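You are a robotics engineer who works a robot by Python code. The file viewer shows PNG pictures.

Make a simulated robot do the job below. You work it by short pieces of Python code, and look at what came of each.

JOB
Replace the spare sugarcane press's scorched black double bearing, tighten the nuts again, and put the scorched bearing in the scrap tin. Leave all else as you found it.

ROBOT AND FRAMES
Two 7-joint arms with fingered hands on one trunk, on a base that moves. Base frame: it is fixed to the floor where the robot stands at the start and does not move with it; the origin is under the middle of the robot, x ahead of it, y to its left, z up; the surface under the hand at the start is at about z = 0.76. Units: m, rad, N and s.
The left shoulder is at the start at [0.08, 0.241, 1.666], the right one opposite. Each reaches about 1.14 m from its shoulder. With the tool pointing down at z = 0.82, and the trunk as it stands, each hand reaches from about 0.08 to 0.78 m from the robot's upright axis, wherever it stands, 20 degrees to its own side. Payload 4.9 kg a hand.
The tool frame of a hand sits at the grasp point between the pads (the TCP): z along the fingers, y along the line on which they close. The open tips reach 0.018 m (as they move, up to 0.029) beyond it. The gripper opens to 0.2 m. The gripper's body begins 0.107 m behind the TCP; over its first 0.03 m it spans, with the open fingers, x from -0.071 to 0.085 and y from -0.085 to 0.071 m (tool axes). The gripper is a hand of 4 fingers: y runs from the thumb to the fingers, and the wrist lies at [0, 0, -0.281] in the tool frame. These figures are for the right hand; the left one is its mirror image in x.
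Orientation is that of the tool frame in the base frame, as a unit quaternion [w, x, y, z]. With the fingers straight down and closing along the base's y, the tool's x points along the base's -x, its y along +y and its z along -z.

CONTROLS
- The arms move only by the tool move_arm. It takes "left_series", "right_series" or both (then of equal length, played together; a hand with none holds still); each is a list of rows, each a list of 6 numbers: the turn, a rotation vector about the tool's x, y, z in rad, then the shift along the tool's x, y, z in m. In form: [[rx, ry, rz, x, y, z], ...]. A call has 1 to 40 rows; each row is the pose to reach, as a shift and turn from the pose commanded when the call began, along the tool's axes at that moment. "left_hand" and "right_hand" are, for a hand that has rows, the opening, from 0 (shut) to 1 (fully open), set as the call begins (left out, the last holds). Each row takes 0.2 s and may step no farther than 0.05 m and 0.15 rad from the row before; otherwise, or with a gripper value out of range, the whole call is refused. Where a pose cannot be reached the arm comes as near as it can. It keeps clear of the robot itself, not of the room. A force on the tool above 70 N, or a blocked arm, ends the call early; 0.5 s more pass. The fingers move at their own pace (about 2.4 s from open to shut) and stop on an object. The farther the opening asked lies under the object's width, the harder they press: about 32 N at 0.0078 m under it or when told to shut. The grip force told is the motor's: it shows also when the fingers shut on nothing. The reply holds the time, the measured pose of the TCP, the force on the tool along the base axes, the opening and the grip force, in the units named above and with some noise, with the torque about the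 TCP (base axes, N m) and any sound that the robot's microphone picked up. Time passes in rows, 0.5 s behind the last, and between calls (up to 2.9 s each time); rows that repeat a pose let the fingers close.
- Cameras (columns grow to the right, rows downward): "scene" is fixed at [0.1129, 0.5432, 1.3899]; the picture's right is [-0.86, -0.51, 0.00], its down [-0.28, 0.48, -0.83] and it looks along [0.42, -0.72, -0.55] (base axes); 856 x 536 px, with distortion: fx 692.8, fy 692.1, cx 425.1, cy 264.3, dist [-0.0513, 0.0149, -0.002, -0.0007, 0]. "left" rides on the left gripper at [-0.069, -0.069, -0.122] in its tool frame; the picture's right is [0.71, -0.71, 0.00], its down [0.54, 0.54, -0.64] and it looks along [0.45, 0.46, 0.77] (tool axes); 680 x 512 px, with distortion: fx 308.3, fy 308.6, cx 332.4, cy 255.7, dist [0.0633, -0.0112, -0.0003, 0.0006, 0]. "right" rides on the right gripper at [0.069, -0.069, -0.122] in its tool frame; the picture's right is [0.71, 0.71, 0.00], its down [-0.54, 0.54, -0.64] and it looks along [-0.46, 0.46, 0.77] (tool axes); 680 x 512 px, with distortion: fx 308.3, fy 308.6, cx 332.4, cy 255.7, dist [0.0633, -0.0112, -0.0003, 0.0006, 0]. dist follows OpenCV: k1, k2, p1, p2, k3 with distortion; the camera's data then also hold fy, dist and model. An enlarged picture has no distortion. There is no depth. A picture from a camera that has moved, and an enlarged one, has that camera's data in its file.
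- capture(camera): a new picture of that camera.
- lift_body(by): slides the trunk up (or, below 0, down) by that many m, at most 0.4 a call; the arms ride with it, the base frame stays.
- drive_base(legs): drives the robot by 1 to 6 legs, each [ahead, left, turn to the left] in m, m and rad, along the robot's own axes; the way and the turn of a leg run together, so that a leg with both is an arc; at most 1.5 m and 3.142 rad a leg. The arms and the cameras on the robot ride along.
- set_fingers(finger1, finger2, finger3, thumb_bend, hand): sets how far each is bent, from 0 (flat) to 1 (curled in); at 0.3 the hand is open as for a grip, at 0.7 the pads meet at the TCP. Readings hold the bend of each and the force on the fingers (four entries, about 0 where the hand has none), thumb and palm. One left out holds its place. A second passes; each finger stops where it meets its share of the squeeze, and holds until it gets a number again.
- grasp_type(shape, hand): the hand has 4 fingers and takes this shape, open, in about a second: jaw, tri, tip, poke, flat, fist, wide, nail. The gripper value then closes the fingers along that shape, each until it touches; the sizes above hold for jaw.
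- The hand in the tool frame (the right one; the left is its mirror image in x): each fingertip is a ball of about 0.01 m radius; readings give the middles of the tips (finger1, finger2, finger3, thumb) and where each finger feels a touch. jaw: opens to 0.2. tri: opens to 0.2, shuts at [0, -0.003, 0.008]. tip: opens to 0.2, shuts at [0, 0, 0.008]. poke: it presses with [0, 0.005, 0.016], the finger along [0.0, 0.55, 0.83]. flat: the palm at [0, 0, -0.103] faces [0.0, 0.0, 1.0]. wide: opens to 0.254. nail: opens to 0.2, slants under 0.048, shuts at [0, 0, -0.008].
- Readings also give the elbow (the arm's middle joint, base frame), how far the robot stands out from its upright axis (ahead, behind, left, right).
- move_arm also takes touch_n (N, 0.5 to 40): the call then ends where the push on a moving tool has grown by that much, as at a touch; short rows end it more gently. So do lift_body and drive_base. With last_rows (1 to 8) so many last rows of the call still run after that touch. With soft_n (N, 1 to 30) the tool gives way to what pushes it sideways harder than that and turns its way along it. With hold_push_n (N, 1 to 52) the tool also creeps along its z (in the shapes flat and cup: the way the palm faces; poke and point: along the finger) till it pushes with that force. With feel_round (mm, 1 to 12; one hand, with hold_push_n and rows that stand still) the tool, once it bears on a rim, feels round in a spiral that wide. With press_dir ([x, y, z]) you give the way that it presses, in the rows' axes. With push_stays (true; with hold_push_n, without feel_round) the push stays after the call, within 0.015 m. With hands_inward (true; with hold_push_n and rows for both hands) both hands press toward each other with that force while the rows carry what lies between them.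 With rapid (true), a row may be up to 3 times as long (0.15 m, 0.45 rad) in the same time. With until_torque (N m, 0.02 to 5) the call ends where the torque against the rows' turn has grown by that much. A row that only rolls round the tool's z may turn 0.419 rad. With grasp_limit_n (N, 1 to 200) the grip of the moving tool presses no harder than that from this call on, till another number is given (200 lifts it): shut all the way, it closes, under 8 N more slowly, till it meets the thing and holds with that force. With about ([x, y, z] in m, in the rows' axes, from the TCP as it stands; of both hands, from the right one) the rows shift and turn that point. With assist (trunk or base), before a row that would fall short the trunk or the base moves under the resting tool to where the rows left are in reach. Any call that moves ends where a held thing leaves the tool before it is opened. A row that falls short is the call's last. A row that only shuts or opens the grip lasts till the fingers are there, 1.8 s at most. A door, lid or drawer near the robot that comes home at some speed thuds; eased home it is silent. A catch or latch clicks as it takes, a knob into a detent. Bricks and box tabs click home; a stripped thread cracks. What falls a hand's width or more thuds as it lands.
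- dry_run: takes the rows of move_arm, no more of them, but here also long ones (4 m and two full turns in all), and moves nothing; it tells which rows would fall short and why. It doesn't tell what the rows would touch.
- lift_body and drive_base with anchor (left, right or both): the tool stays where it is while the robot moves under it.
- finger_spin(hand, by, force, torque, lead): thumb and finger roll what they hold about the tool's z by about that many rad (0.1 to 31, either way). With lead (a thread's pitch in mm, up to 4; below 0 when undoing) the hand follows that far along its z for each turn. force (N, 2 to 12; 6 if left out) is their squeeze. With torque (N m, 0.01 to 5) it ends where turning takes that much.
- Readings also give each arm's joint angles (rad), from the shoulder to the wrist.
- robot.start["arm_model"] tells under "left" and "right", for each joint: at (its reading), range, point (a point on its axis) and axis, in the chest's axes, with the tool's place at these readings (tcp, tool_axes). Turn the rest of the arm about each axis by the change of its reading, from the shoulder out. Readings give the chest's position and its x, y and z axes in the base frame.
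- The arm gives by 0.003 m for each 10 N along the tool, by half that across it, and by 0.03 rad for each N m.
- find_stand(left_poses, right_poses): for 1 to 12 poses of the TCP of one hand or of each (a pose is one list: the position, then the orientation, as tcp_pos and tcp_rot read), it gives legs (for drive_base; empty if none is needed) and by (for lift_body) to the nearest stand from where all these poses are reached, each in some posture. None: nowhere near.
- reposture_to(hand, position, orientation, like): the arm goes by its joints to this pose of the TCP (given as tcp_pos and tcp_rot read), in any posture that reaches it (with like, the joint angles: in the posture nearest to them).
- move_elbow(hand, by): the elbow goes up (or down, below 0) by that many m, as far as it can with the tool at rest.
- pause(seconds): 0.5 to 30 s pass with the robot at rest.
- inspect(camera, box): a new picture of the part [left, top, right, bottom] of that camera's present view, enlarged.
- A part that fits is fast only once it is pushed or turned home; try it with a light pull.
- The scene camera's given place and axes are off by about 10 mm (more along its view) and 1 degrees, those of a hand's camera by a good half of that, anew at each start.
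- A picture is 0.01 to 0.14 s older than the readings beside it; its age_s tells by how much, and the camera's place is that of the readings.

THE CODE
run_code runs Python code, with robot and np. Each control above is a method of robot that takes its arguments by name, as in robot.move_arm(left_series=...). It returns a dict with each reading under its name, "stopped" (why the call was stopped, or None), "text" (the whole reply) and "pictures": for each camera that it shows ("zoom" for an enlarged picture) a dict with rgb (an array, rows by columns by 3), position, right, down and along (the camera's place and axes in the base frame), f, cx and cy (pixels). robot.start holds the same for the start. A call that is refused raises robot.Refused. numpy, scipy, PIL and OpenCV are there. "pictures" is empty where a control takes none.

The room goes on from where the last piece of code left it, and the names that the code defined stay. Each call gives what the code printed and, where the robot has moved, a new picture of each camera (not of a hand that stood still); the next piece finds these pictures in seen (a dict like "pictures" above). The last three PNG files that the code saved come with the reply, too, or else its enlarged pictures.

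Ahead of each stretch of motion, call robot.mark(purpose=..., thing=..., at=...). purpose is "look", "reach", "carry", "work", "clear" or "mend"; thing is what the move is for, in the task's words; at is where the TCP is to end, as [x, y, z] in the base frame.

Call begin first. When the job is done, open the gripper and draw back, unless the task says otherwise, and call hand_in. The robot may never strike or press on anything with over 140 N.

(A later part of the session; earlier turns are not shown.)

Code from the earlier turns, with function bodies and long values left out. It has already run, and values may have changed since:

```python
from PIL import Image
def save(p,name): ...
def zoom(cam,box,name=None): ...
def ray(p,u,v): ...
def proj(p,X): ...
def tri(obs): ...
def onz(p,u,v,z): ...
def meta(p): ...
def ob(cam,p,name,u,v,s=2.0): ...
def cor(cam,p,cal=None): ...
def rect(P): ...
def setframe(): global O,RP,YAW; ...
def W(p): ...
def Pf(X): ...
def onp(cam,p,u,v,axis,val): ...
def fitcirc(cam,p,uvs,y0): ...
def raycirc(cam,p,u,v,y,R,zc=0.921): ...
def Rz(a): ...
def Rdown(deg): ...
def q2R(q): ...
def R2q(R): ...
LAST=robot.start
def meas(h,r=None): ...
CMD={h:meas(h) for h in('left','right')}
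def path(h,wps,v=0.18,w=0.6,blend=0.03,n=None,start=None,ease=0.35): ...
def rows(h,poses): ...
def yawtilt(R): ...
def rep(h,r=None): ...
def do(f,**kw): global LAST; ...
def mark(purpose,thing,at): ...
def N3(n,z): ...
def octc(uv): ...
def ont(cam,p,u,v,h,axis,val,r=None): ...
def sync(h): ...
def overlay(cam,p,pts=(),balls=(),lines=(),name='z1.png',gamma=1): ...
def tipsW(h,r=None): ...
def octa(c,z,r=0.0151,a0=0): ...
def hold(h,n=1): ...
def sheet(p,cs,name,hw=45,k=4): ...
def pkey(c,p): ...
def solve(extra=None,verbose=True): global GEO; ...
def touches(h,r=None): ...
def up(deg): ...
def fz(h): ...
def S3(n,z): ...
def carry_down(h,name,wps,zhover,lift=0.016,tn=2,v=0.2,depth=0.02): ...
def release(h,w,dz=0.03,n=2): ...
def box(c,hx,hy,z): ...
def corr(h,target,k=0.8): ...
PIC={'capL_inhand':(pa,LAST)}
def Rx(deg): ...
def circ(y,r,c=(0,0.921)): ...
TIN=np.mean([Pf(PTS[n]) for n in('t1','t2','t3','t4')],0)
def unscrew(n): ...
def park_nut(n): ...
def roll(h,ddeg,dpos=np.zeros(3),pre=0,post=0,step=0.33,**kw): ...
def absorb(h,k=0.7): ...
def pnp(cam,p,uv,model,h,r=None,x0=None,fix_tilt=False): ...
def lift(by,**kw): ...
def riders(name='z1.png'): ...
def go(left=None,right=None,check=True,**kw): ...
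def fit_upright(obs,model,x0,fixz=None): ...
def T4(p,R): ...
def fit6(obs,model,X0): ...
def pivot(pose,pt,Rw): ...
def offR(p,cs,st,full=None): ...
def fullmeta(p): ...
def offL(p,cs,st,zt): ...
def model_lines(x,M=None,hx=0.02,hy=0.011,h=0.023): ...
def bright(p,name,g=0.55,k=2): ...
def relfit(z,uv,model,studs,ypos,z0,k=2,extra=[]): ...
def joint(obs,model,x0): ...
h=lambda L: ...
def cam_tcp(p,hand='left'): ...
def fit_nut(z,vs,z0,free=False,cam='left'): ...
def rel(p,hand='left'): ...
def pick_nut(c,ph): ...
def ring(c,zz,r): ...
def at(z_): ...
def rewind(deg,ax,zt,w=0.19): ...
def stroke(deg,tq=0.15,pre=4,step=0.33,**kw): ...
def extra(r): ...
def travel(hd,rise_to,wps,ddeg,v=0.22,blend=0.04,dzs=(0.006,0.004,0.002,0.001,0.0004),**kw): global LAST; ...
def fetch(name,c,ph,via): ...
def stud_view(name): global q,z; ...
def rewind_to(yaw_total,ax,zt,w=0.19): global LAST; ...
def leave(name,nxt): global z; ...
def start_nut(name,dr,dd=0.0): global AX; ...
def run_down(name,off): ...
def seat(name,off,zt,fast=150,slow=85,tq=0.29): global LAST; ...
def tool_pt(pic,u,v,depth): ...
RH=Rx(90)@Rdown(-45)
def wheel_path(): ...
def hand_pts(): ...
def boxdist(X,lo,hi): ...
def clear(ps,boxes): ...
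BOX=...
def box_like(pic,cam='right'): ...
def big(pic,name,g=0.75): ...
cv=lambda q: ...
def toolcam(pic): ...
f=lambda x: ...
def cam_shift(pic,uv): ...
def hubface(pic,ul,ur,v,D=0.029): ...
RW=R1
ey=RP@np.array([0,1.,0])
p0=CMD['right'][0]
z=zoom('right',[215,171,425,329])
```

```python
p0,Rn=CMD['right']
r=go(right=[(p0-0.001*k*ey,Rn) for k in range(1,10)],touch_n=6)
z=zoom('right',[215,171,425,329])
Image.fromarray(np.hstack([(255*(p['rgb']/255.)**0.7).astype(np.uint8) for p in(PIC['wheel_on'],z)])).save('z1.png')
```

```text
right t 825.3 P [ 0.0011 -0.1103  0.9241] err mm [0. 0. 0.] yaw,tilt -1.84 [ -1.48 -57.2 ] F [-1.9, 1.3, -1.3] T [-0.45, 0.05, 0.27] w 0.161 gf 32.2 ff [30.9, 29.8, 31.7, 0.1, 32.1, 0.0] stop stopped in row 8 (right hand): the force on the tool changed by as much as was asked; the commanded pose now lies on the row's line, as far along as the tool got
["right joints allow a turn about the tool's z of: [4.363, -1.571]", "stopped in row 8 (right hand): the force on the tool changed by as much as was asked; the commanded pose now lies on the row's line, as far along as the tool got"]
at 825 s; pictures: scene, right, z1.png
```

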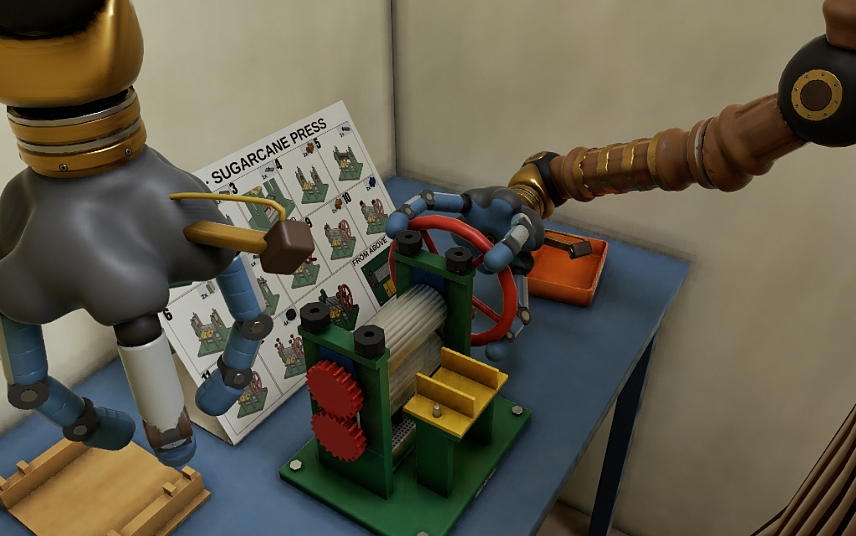

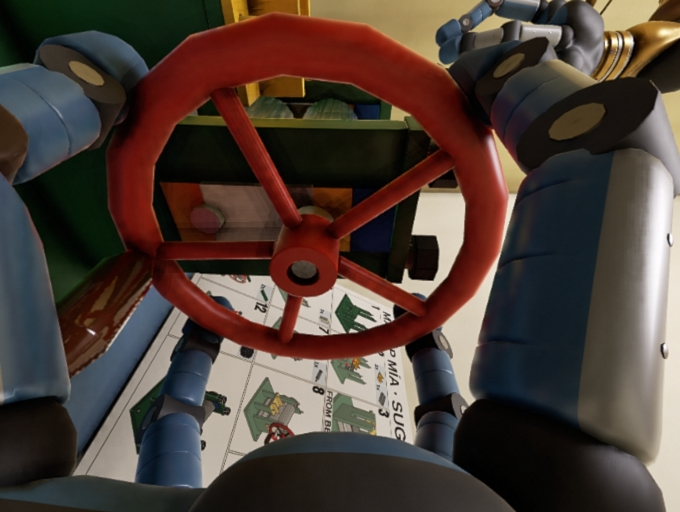

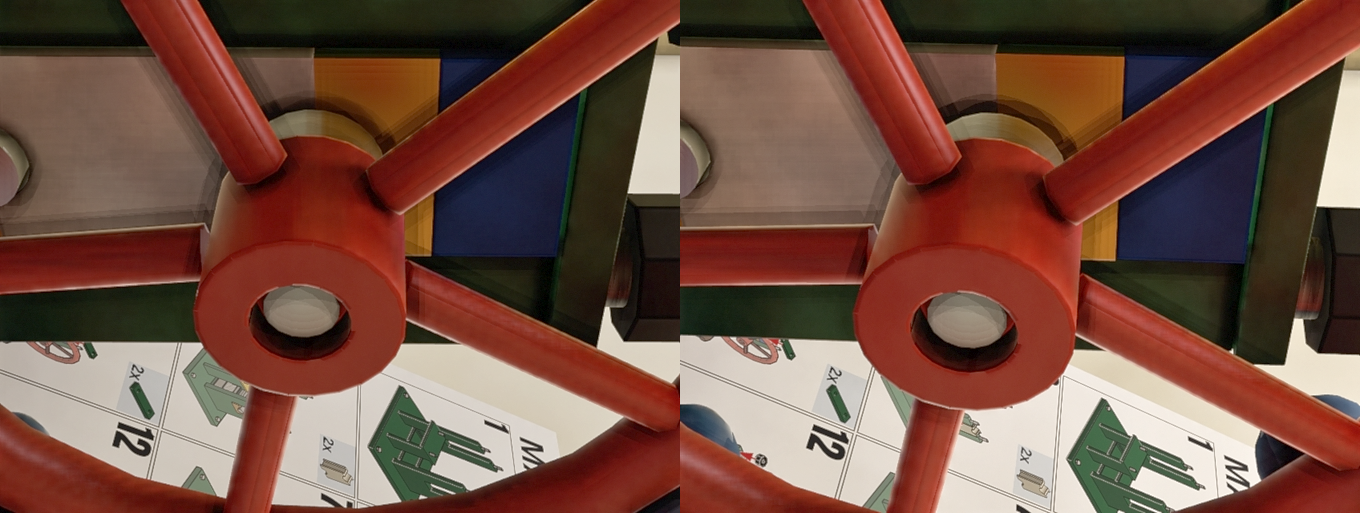

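```python
def hpts(w):
    pts=[]; r0=0.01+w/2
    for a in np.radians([0,90,180,270]):
        u=np.array([np.cos(a),np.sin(a),0]); k=(r0-0.02)/0.09
        for rr,zz in((r0,0.008),(r0+0.016*(1-k)+0.002,-0.012),(0.05+0.058*k,-0.035),(0.066+0.03*k,-0.06),(0.062+0.012*k,-0.09),(0.05,-0.13)): pts.append((rr*u+[0,0,zz],0.014 if zz>-0.1 else 0.025))
    pts+= [(np.array([0.069,-0.069,-0.122]),0.025),(np.array([0,0,-0.2]),0.045),(np.array([0,0,-0.281]),0.05)]
    return pts
def d_wheel(X): 
    rr=np.hypot(X[0],X[2]-0.921); rim=np.hypot(rr-0.078,X[1]+0.114)-0.009
    disc=np.hypot(max(0,rr-0.078),max(0,abs(X[1]+0.117)-0.015))
    hd=np.hypot(np.hypot(X[0]+0.004,X[2]-0.843),max(0,-0.192-X[1],X[1]+0.12))-0.012
    return min(rim,hd,disc if rr<0.06 else 9)
def d_poster(X): return ((0.155+(X[2]-0.758)*np.tan(np.radians(18)))-X[0])*np.cos(np.radians(18)) if X[1]>-0.335 else 9
def check(ps,ws):
    out={}
    for nm,fn in dict(wheel=d_wheel,poster=d_poster,wall=lambda X:W(X)[1]+0.50,bearing=lambda X:boxdist(X,*BOX['bearing']),tin=lambda X:boxdist(X,*BOX['tin'])).items():
        d=[min(fn(Pf(p+R@x))-rr for x,rr in hpts(w)) for (p,R),w in zip(ps,ws)]; out[nm]=(round(float(min(d)),3),int(np.argmin(d)))
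    print(out)
RK=Rdown(-90); p0,Rn=CMD['right']
psA=path('right',[(p0-0.075*ey,RH)],v=0.1)
check(psA,[0.2]*len(psA))
psB=path('right',[(W([0.015,-0.265,0.95]),Rx(52)@Rdown(-62)),(W([0.08,-0.265,0.93]),Rx(10)@Rdown(-85)),(W([0.098,-0.231,0.88]),RK),(W([0.098,-0.229,0.85]),RK)],start=psA[-1],v=0.12,w=0.6)
ws=[max(0.066,0.2-0.083*0.2*i) for i in range(len(psB))]
check(psB,ws); print(len(psA),len(psB))
print(robot.dry_run(right_series=rows('right',psA+psB))['text'])
s=robot.capture(camera='scene')['pictures']['scene']
print(onp('scene',s,96,220,2,1.0),onp('scene',s,233,445,2,0.758))
```

```text
{'wheel': (0.006, 1), 'poster': (0.084, 7), 'wall': (0.069, 7), 'bearing': (0.018, 7), 'tin': (0.077, 7)}
{'wheel': (0.003, 20), 'poster': (0.017, 20), 'wall': (0.042, 5), 'bearing': (0.017, 0), 'tin': (0.078, 0)}
8 21
every row is in reach
right fingertips at the last pose, as now bent (base frame): [[0.522, -0.061, 0.841], [0.603, -0.153, 0.84], [0.512, -0.238, 0.838], [0.423, -0.143, 0.84]]
[0.3471 0.093  1.    ] [0.1606 0.1127 0.758 ]
at 825 s; pictures: scene
```

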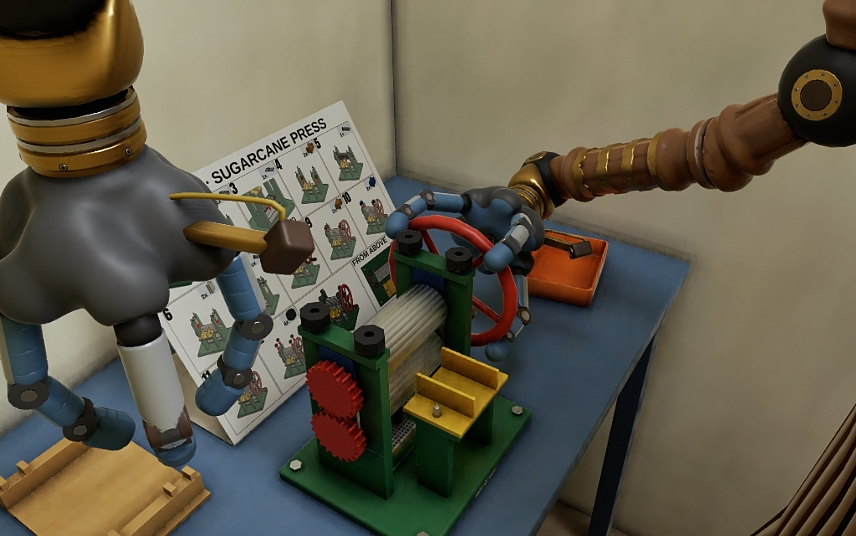

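```python
def d_poster(X): return ((0.155+(X[2]-0.758)*np.tan(np.radians(28)))-X[0])*np.cos(np.radians(28)) if X[1]>-0.335 else 9
RK=Rdown(0)
psB=path('right',[(W([0.015,-0.265,0.95]),Rx(52)@Rdown(-30)),(W([0.08,-0.26,0.93]),Rx(10)@Rdown(-5)),(W([0.098,-0.231,0.88]),RK),(W([0.098,-0.229,0.85]),RK)],start=psA[-1],v=0.12,w=0.6)
ws=[max(0.066,0.2-0.083*0.2*i) for i in range(len(psB))]
check(psB,ws); print(len(psB)); check([(W([0.098,-0.229,0.809]),RK)],[0.066])
print(robot.dry_run(right_series=rows('right',psA+psB))['text'])
```

```text
{'wheel': (0.023, 20), 'poster': (0.035, 20), 'wall': (0.042, 5), 'bearing': (0.018, 0), 'tin': (0.078, 0)}
21
{'wheel': (0.026, 0), 'poster': (0.016, 0), 'wall': (0.26, 0), 'bearing': (0.009, 0), 'tin': (0.08, 0)}
every row is in reach
right fingertips at the last pose, as now bent (base frame): [[0.43, -0.145, 0.839], [0.523, -0.064, 0.841], [0.608, -0.155, 0.84], [0.512, -0.243, 0.839]]
at 825 s; pictures: scene
```

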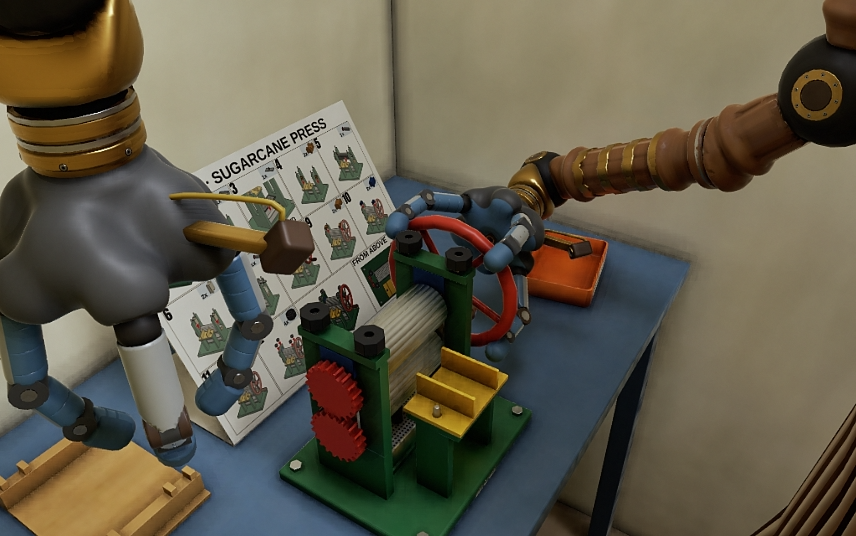

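```python
t_=onp('scene',s,96,220,1,0.1127); print(t_,np.degrees(np.arctan2(t_[0]-0.1606,t_[2]-0.758)))
mark('clear','handwheel',psA[-1][0])
r=go(right=hold('right',3)+psA,right_hand=1.0)
pw=robot.capture(camera='right')['pictures']['right']; save(pw,'z2.png')
if not r['stopped']:
    mark('reach','scorched bearing',W([0.098,-0.229,0.809]))
    r=go(right=psB,right_hand=0.3); print(LAST['right_elbow'])
    z=zoom('right',[250,120,420,280])
    overlay('right',rel(z,'right'),lines=model_lines([0.098,-0.229,0.814,90],h=0.056),name='z1.png',gamma=0.6)
```

```text
[0.3094 0.1127 1.0217] 29.424657600412594
right t 829.1 P [ 0.0007 -0.1854  0.9247] err mm [-0.5 -0.1  0.6] yaw,tilt 0.06 [ -3.12 -57.21] F [0.1, 1.0, -0.6] T [0.01, 0.02, -0.03] w 0.1994 gf 0.0 ff [0.0, 0.0, 0.1, 0.0, 0.0, 0.0] stop None
["right joints allow a turn about the tool's z of: [4.363, -1.571]"]
right t 833.6 P [ 0.0973 -0.2289  0.8483] err mm [-0.7  0.2 -1.7] yaw,tilt -0.58 [-0.14 -1.03] F [-0.5, -0.2, -0.5] T [0.01, 0.0, -0.01] w 0.0592 gf 0.0 ff [0.1, 0.0, 0.0, 0.1, 0.1, 0.0] stop None
["right joints allow a turn about the tool's z of: [4.363, -1.571]"]
[0.1066, -0.2244, 1.1661]
at 834 s; pictures: scene, right, z2.png, z1.png
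```

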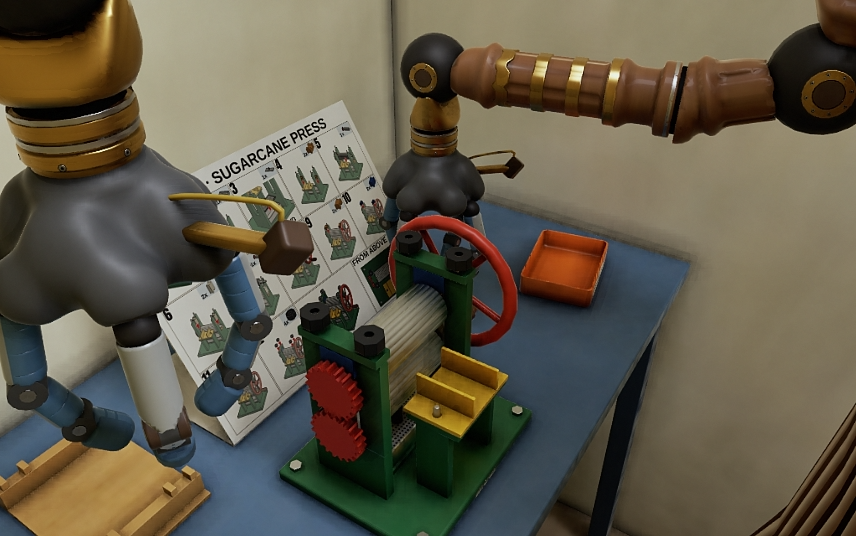

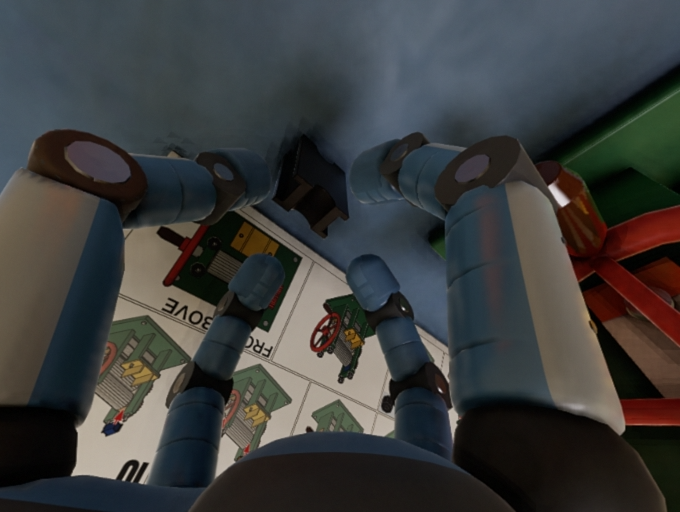

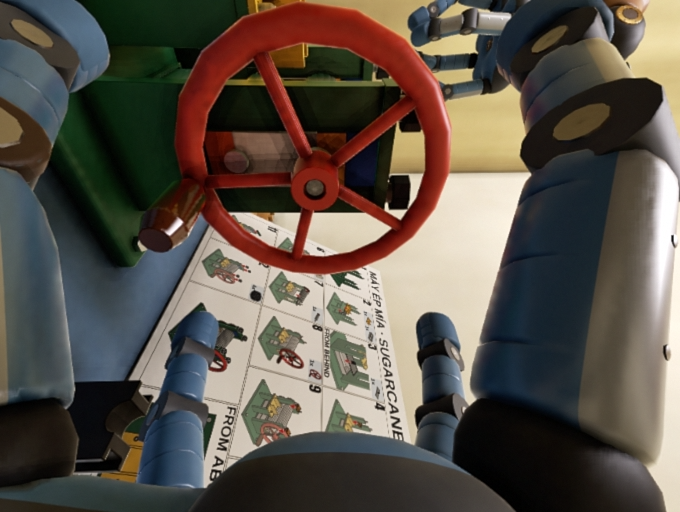

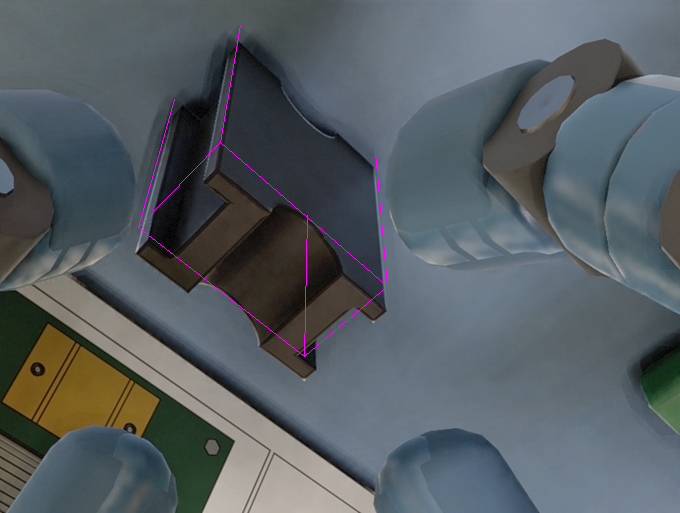

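```python
CMD['right']=meas('right')
DM=[(0.011,-0.02,0),(-0.011,-0.02,0),(-0.011,0.02,0),(0.011,0.02,0),(-0.011,-0.02,-0.058),(-0.011,0.02,-0.058)]
x,res=fit_upright([('right',rel(z,'right'),[(136,251),(218,165),(387,310),(305,379),(239,41),(377,169)])],DM,[0.098,-0.229,0.816,0],fixz=0.816); print(np.round(x,4),res)
s=zoom('scene',[500,215,630,320]); bright(s,'z2.png',k=1,g=0.8)
Rk=Rdown(x[3])
r=go(right=path('right',[(W([x[0],x[1],0.835]),Rk),(W([x[0],x[1],0.811]),Rk)],v=0.05),touch_n=3)
z=zoom('right',[230,150,420,320]); bright(z,'z1.png',k=1)
if not r['stopped']:
    r=go(right=hold('right',5),right_hand=0.0,grasp_limit_n=12)
    print(LAST['right_fingertips'],LAST.get('right_touch'))
```

```text
[ 0.0977 -0.2291  0.816  -0.0587] [-0.6  0.7  0.3  1.2  1.3  0.6 -0.6  1.2  1.2 -1.4 -1.9 -2.8  0. ]
right t 835.8 P [ 0.0973 -0.2296  0.8106] err mm [-0.4 -0.4 -0.4] yaw,tilt -0.12 [-0.11  0.12] F [0.0, -0.1, 0.3] T [-0.05, 0.03, 0.02] w 0.0592 gf 0.1 ff [0.0, 0.0, 0.1, 0.0, 0.0, 0.0] stop None
["right joints allow a turn about the tool's z of: [5.061, -1.571]"]
right t 838.2 P [ 0.0974 -0.2297  0.8106] err mm [-0.3 -0.5 -0.4] yaw,tilt -0.12 [-0.11  0.12] F [-0.4, 0.9, -0.7] T [0.0, -0.02, 0.01] w 0.0247 gf 12.2 ff [11.0, 9.9, 11.1, 0.0, 10.1, 0.0] stop None
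["right joints allow a turn about the tool's z of: [5.061, -1.571]"]
[[0.0179, 0.0001, 0.0079], [0.0008, 0.0252, 0.0076], [-0.018, 0.0004, 0.0082], [-0.0003, -0.0203, 0.0073]] [[0.011, -0.0003, 0.0076], [0.0002, 0.0201, 0.0065], [-0.0105, -0.0004, 0.0086], [0.0004, -0.0151, 0.006]]
at 838 s; pictures: scene, right, z2.png, z1.png
```

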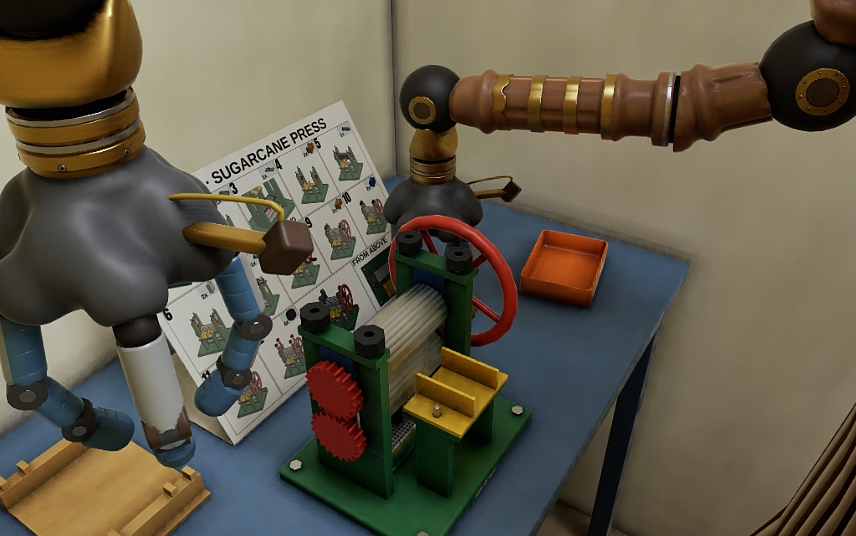

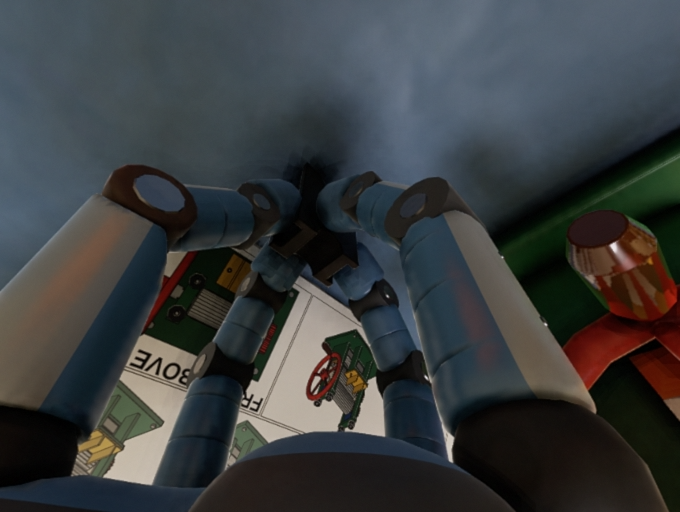

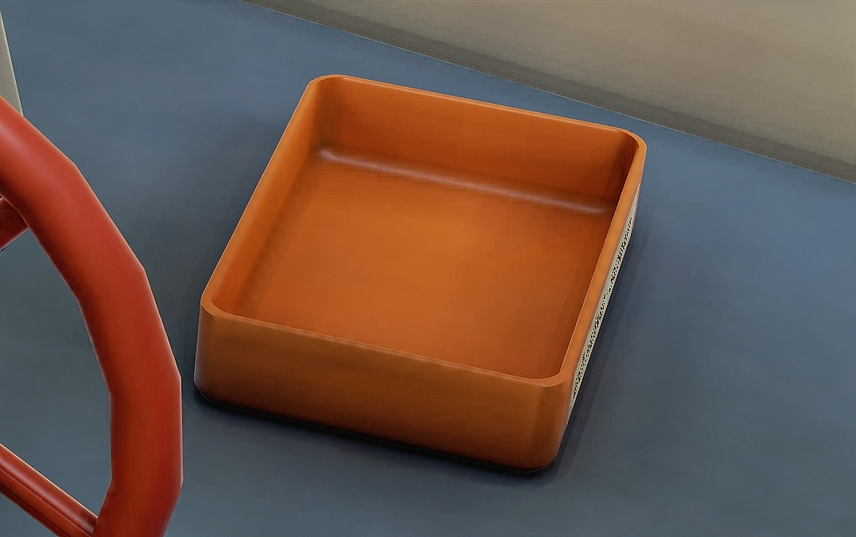

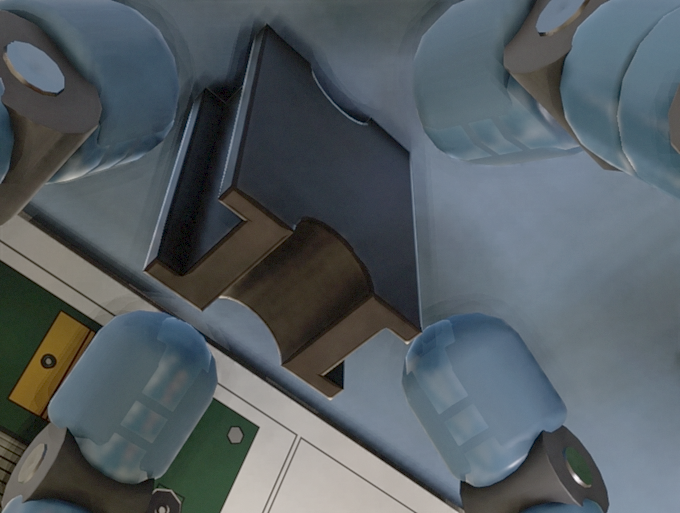

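```python
cs=np.array([onp('scene',s,*uv,2,0.7925) for uv in((195,310),(315,66),(653,135),(563,394))]); tc_=cs.mean(0); print(np.round(cs,3),tc_,TIN)
mark('carry','scorched bearing',W([tc_[0],tc_[1],0.814]))
p0=CMD['right'][0]; RTn=Rdown(11)
a_=hold('right',1)+path('right',[(p0+[0,0,0.012],None)],v=0.04,ease=0.1)
b_=path('right',[(W([0.09,-0.25,0.875]),None),(W([tc_[0],tc_[1],0.875]),RTn),(W([tc_[0],tc_[1],0.823]),RTn)],start=a_[-1],v=0.16,blend=0.03)
check(a_+b_,[0.03]*len(a_+b_))
r=go(right=a_+b_); print(LAST['right_elbow'])
if not r['stopped']:
    p0=CMD['right'][0]
    r=go(right=[(p0-[0,0,0.002*k],RTn) for k in range(1,9)],touch_n=2)
s=zoom('scene',[500,190,630,320]); bright(s,'z2.png',k=1,g=0.8)
```

```text
[[ 0.013 -0.342  0.792]
 [ 0.044 -0.49   0.792]
 [-0.066 -0.509  0.792]
 [-0.095 -0.362  0.792]] [-0.0258 -0.4258  0.7925] [-0.0256 -0.4253  0.7925]
{'wheel': (0.032, 3), 'poster': (0.03, 0), 'wall': (0.057, 14), 'bearing': (-0.01, 4), 'tin': (0.008, 16)}
right t 841.9 P [-0.0252 -0.4262  0.8232] err mm [ 0.6 -0.5  0.2] yaw,tilt 10.89 [0.1  0.24] F [0.0, 0.3, 0.2] T [0.01, 0.02, 0.02] w 0.0242 gf 12.4 ff [10.5, 11.0, 10.8, 0.0, 10.5, 0.0] stop None
["right joints allow a turn about the tool's z of: [5.76, -0.873]"]
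[0.0218, -0.1552, 1.1779]
right t 843.7 P [-0.0261 -0.4259  0.8134] err mm [0. 0. 0.] yaw,tilt 10.89 [0.1  0.24] F [0.2, -0.4, 1.2] T [0.01, 0.01, -0.03] w 0.0244 gf 12.6 ff [11.5, 11.7, 11.1, 0.1, 11.0, 0.0] stop stopped in row 7 (right hand): the force on the tool changed by as much as was asked; the commanded pose now lies on the row's line, as far along as the tool got
["right joints allow a turn about the tool's z of: [5.76, -0.873]", "stopped in row 7 (right hand): the force on the tool changed by as much as was asked; the commanded pose now lies on the row's line, as far along as the tool got"]
at 844 s; pictures: scene, right, z2.png
```

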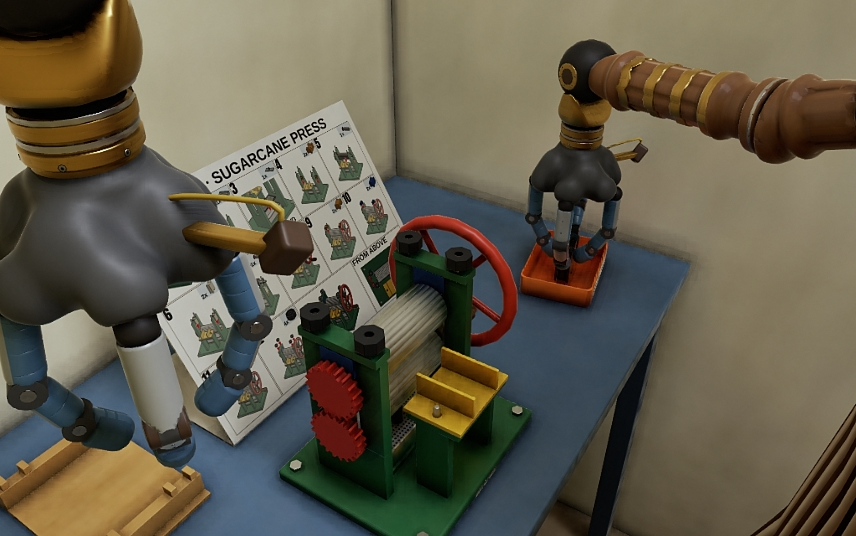

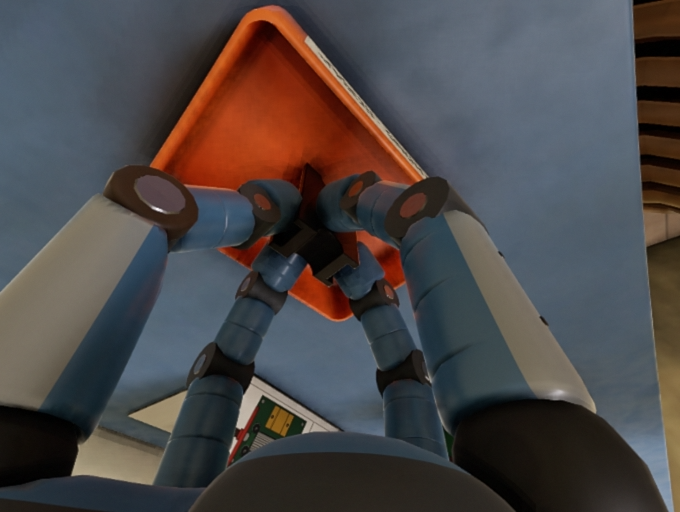

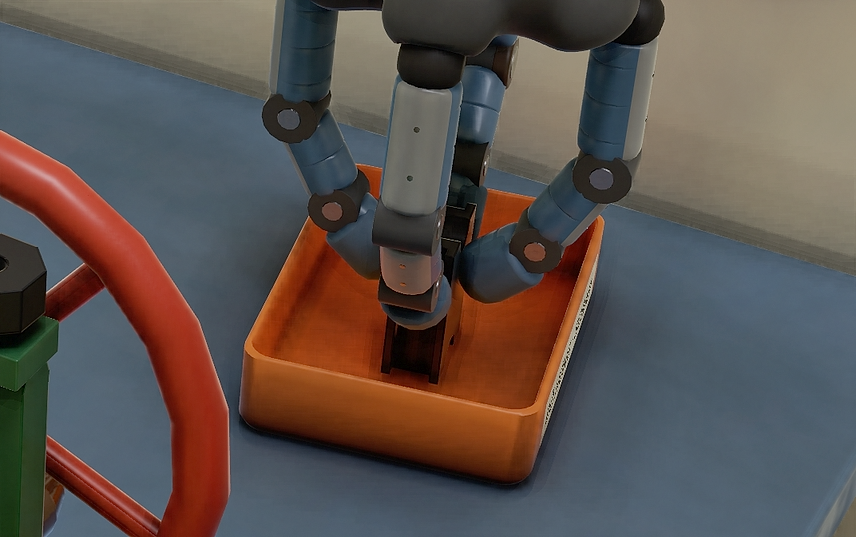

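```python
mark('clear','scorched bearing',W([-0.03,-0.38,1.02]))
p0=CMD['right'][0]
r=go(right=[(p0,RTn),(p0+[0,0,0.001],RTn),(p0+[0,0,0.002],RTn)],right_hand=0.33)
P=Pf(p0)
r=go(right=path('right',[(W([P[0],P[1],0.89]),RTn)],v=0.12,ease=0.2))
ps=path('right',[(W([-0.02,-0.36,1.03]),Rdown(0))],v=0.15); check(ps,[0.2]*len(ps))
pl=path('left',[(CMD['left'][0]+[0.0,0.05,0.04],None)],n=len(ps))
r=go(right=ps,left=pl,right_hand=1.0,left_hand=1.0)
s=zoom('scene',[500,200,630,320]); bright(s,'z2.png',k=1,g=0.8)
s1=zoom('scene',[260,200,560,536]); bright(s1,'z1.png',k=1,g=0.7)
```

```text
right t 844.8 P [-0.0241 -0.4254  0.8153] err mm [ 2.   0.4 -0.1] yaw,tilt 10.89 [-0.35  0.09] F [0.4, -0.3, -0.6] T [0.01, 0.0, 0.0] w 0.0505 gf 0.0 ff [0.0, 0.0, 0.0, 0.1, 0.0, 0.1] stop None
["right joints allow a turn about the tool's z of: [5.76, -0.873]"]
right t 846.4 P [-0.026  -0.4264  0.8912] err mm [ 0.1 -0.6  1.2] yaw,tilt 10.89 [-0.36  0.2 ] F [-0.2, 0.0, 0.6] T [-0.03, -0.03, -0.02] w 0.066 gf 0.1 ff [0.0, 0.0, 0.0, 0.0, 0.0, 0.0] stop None
["right joints allow a turn about the tool's z of: [5.76, -0.873]"]
{'wheel': (0.11, 2), 'poster': (0.224, 0), 'wall': (0.037, 0), 'bearing': (0.151, 0), 'tin': (0.084, 0)}
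left t 848.7 P [-0.0227  0.3296  1.1112] err mm [-0.4 -0.3  1.2] yaw,tilt -119.47 [-0.1  -0.06] F [-0.5, 0.1, -0.3] T [-0.05, 0.04, 0.0] w 0.1993 gf 0.2 ff [0.0, 0.0, 0.1, 0.0, 0.0, 0.0] stop None
right t 848.7 P [-0.0198 -0.3593  1.0299] err mm [ 0.3  0.7 -0.1] yaw,tilt 0.23 [-0.12 -0.11] F [0.3, -0.1, 0.9] T [-0.01, -0.02, -0.01] w 0.1991 gf 0.0 ff [0.0, 0.0, 0.0, 0.0, 0.0, 0.1] stop None
["left joints allow a turn about the tool's z of: [3.665, -3.142]", "right joints allow a turn about the tool's z of: [5.585, -1.222]"]
at 849 s; pictures: scene, right, left, z2.png, z1.png
```

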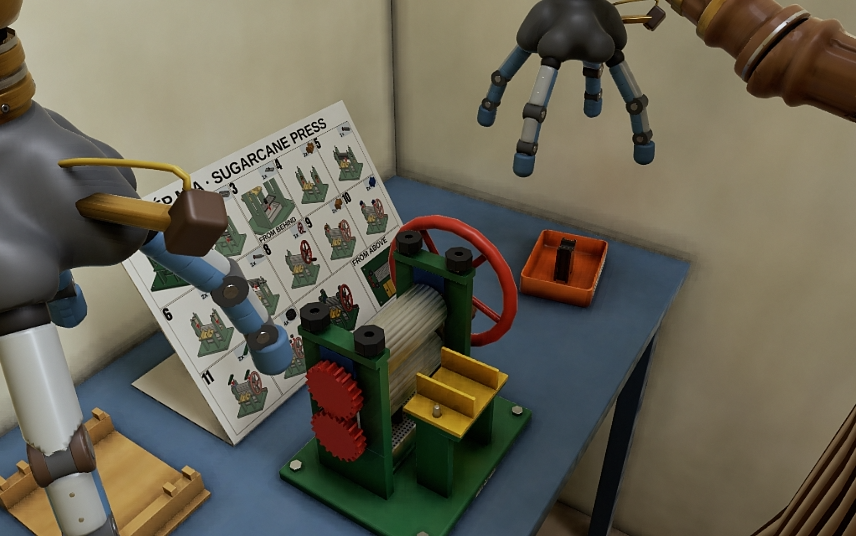

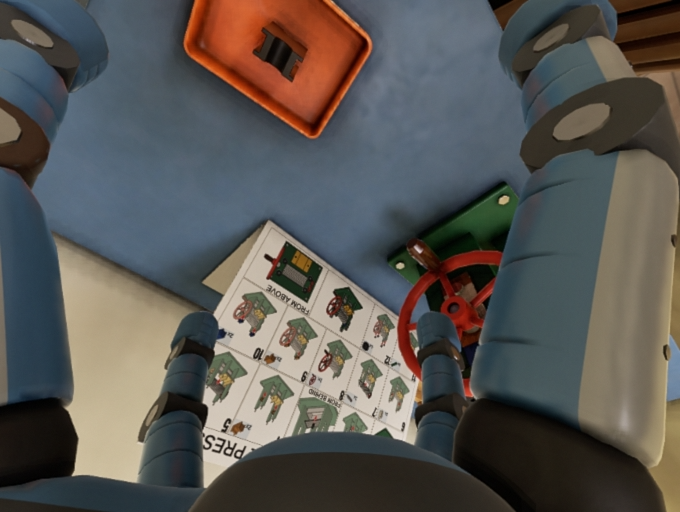

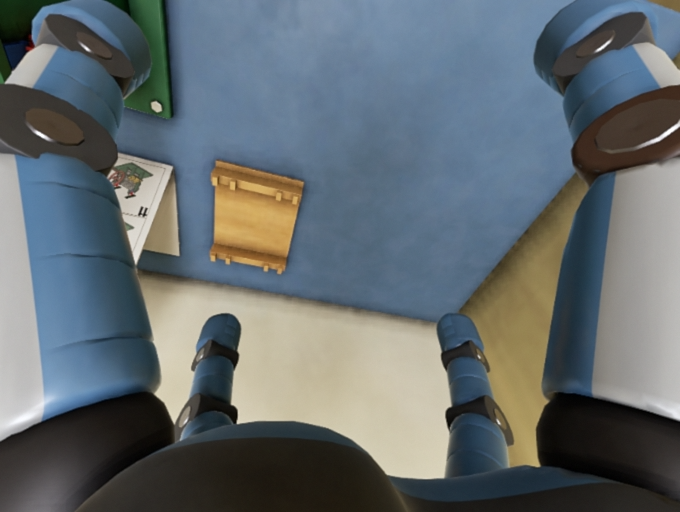

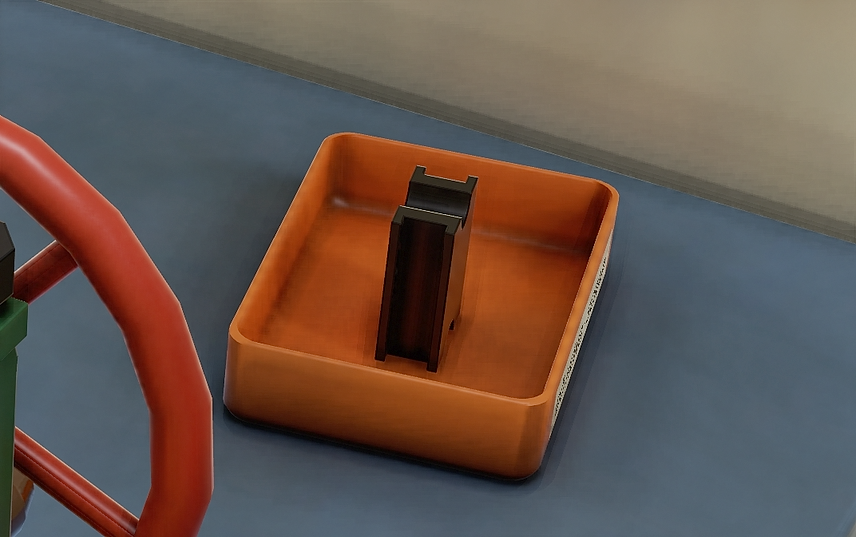

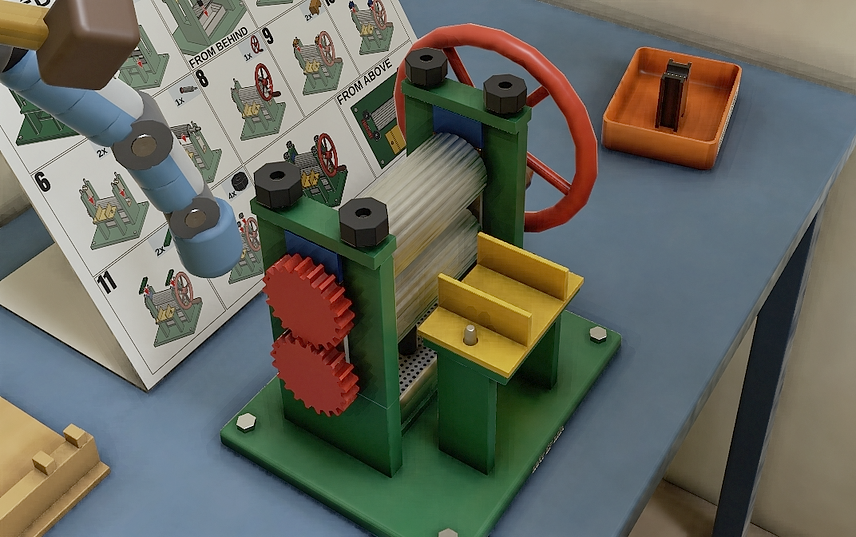

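```python
p0=robot.start['pictures']['scene']; p1=robot.capture(camera='scene')['pictures']['scene']
Image.fromarray(np.vstack([p0['rgb'],p1['rgb']])).save('z1.png')
s=zoom('scene',[285,215,525,400]); bright(s,'z2.png',k=1,g=0.6)
l=zoom('left',[150,130,350,300],'z3.png')
```

```text
at 849 s; pictures: z1.png, z2.png, z3.png
```

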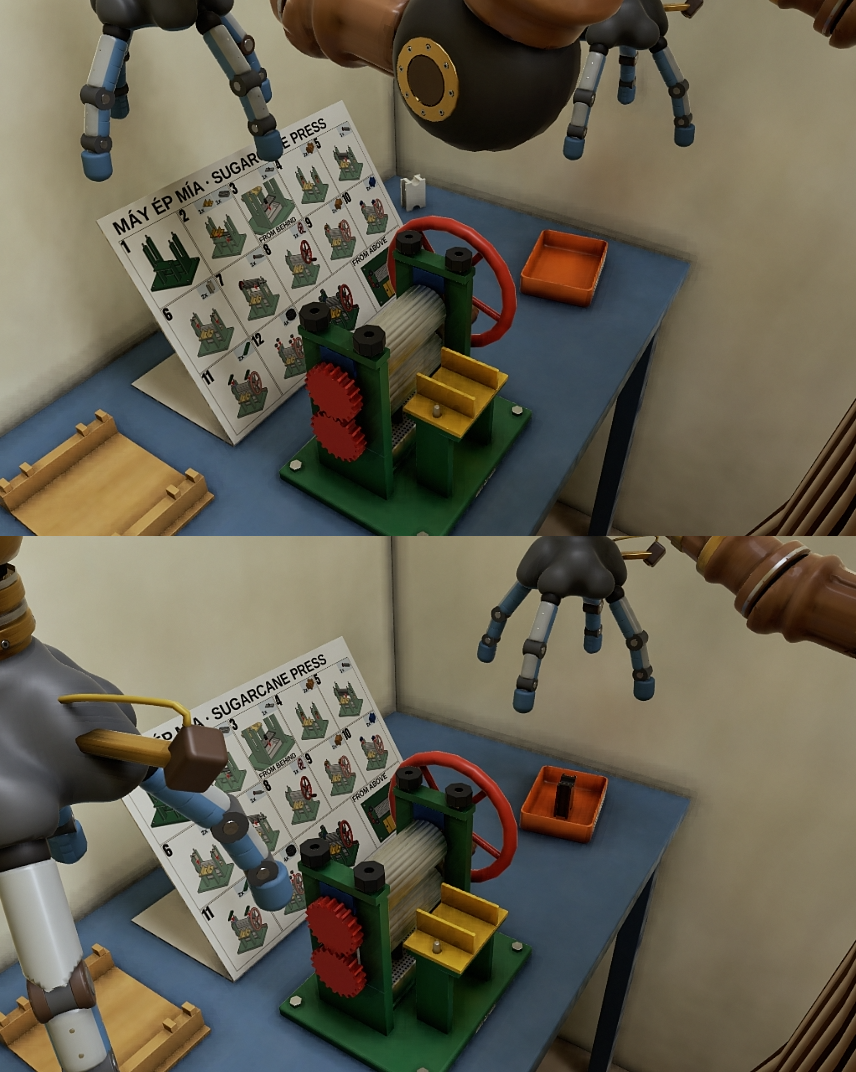

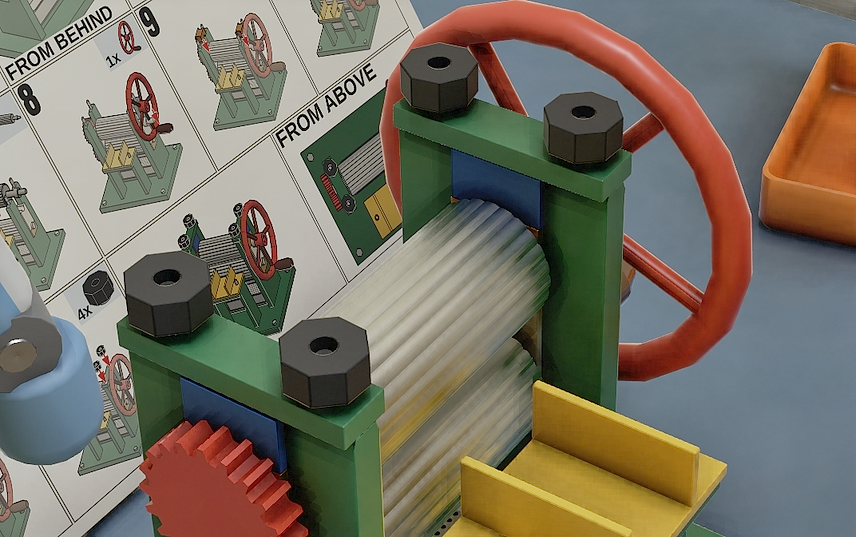

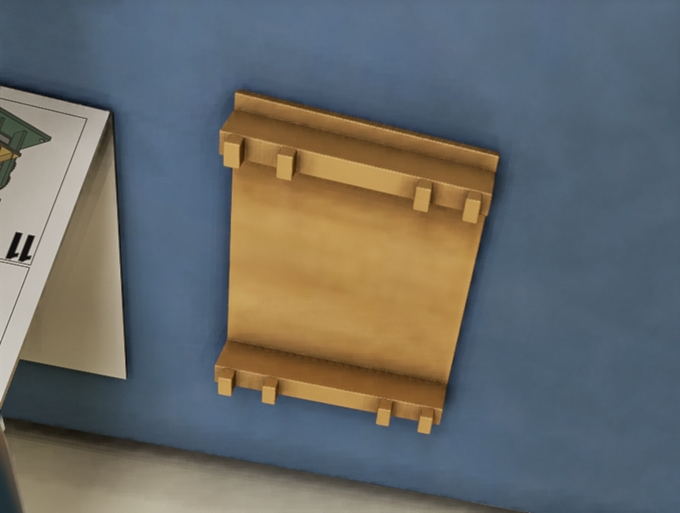

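Request:
hand_in()

```text
Handed in.
```

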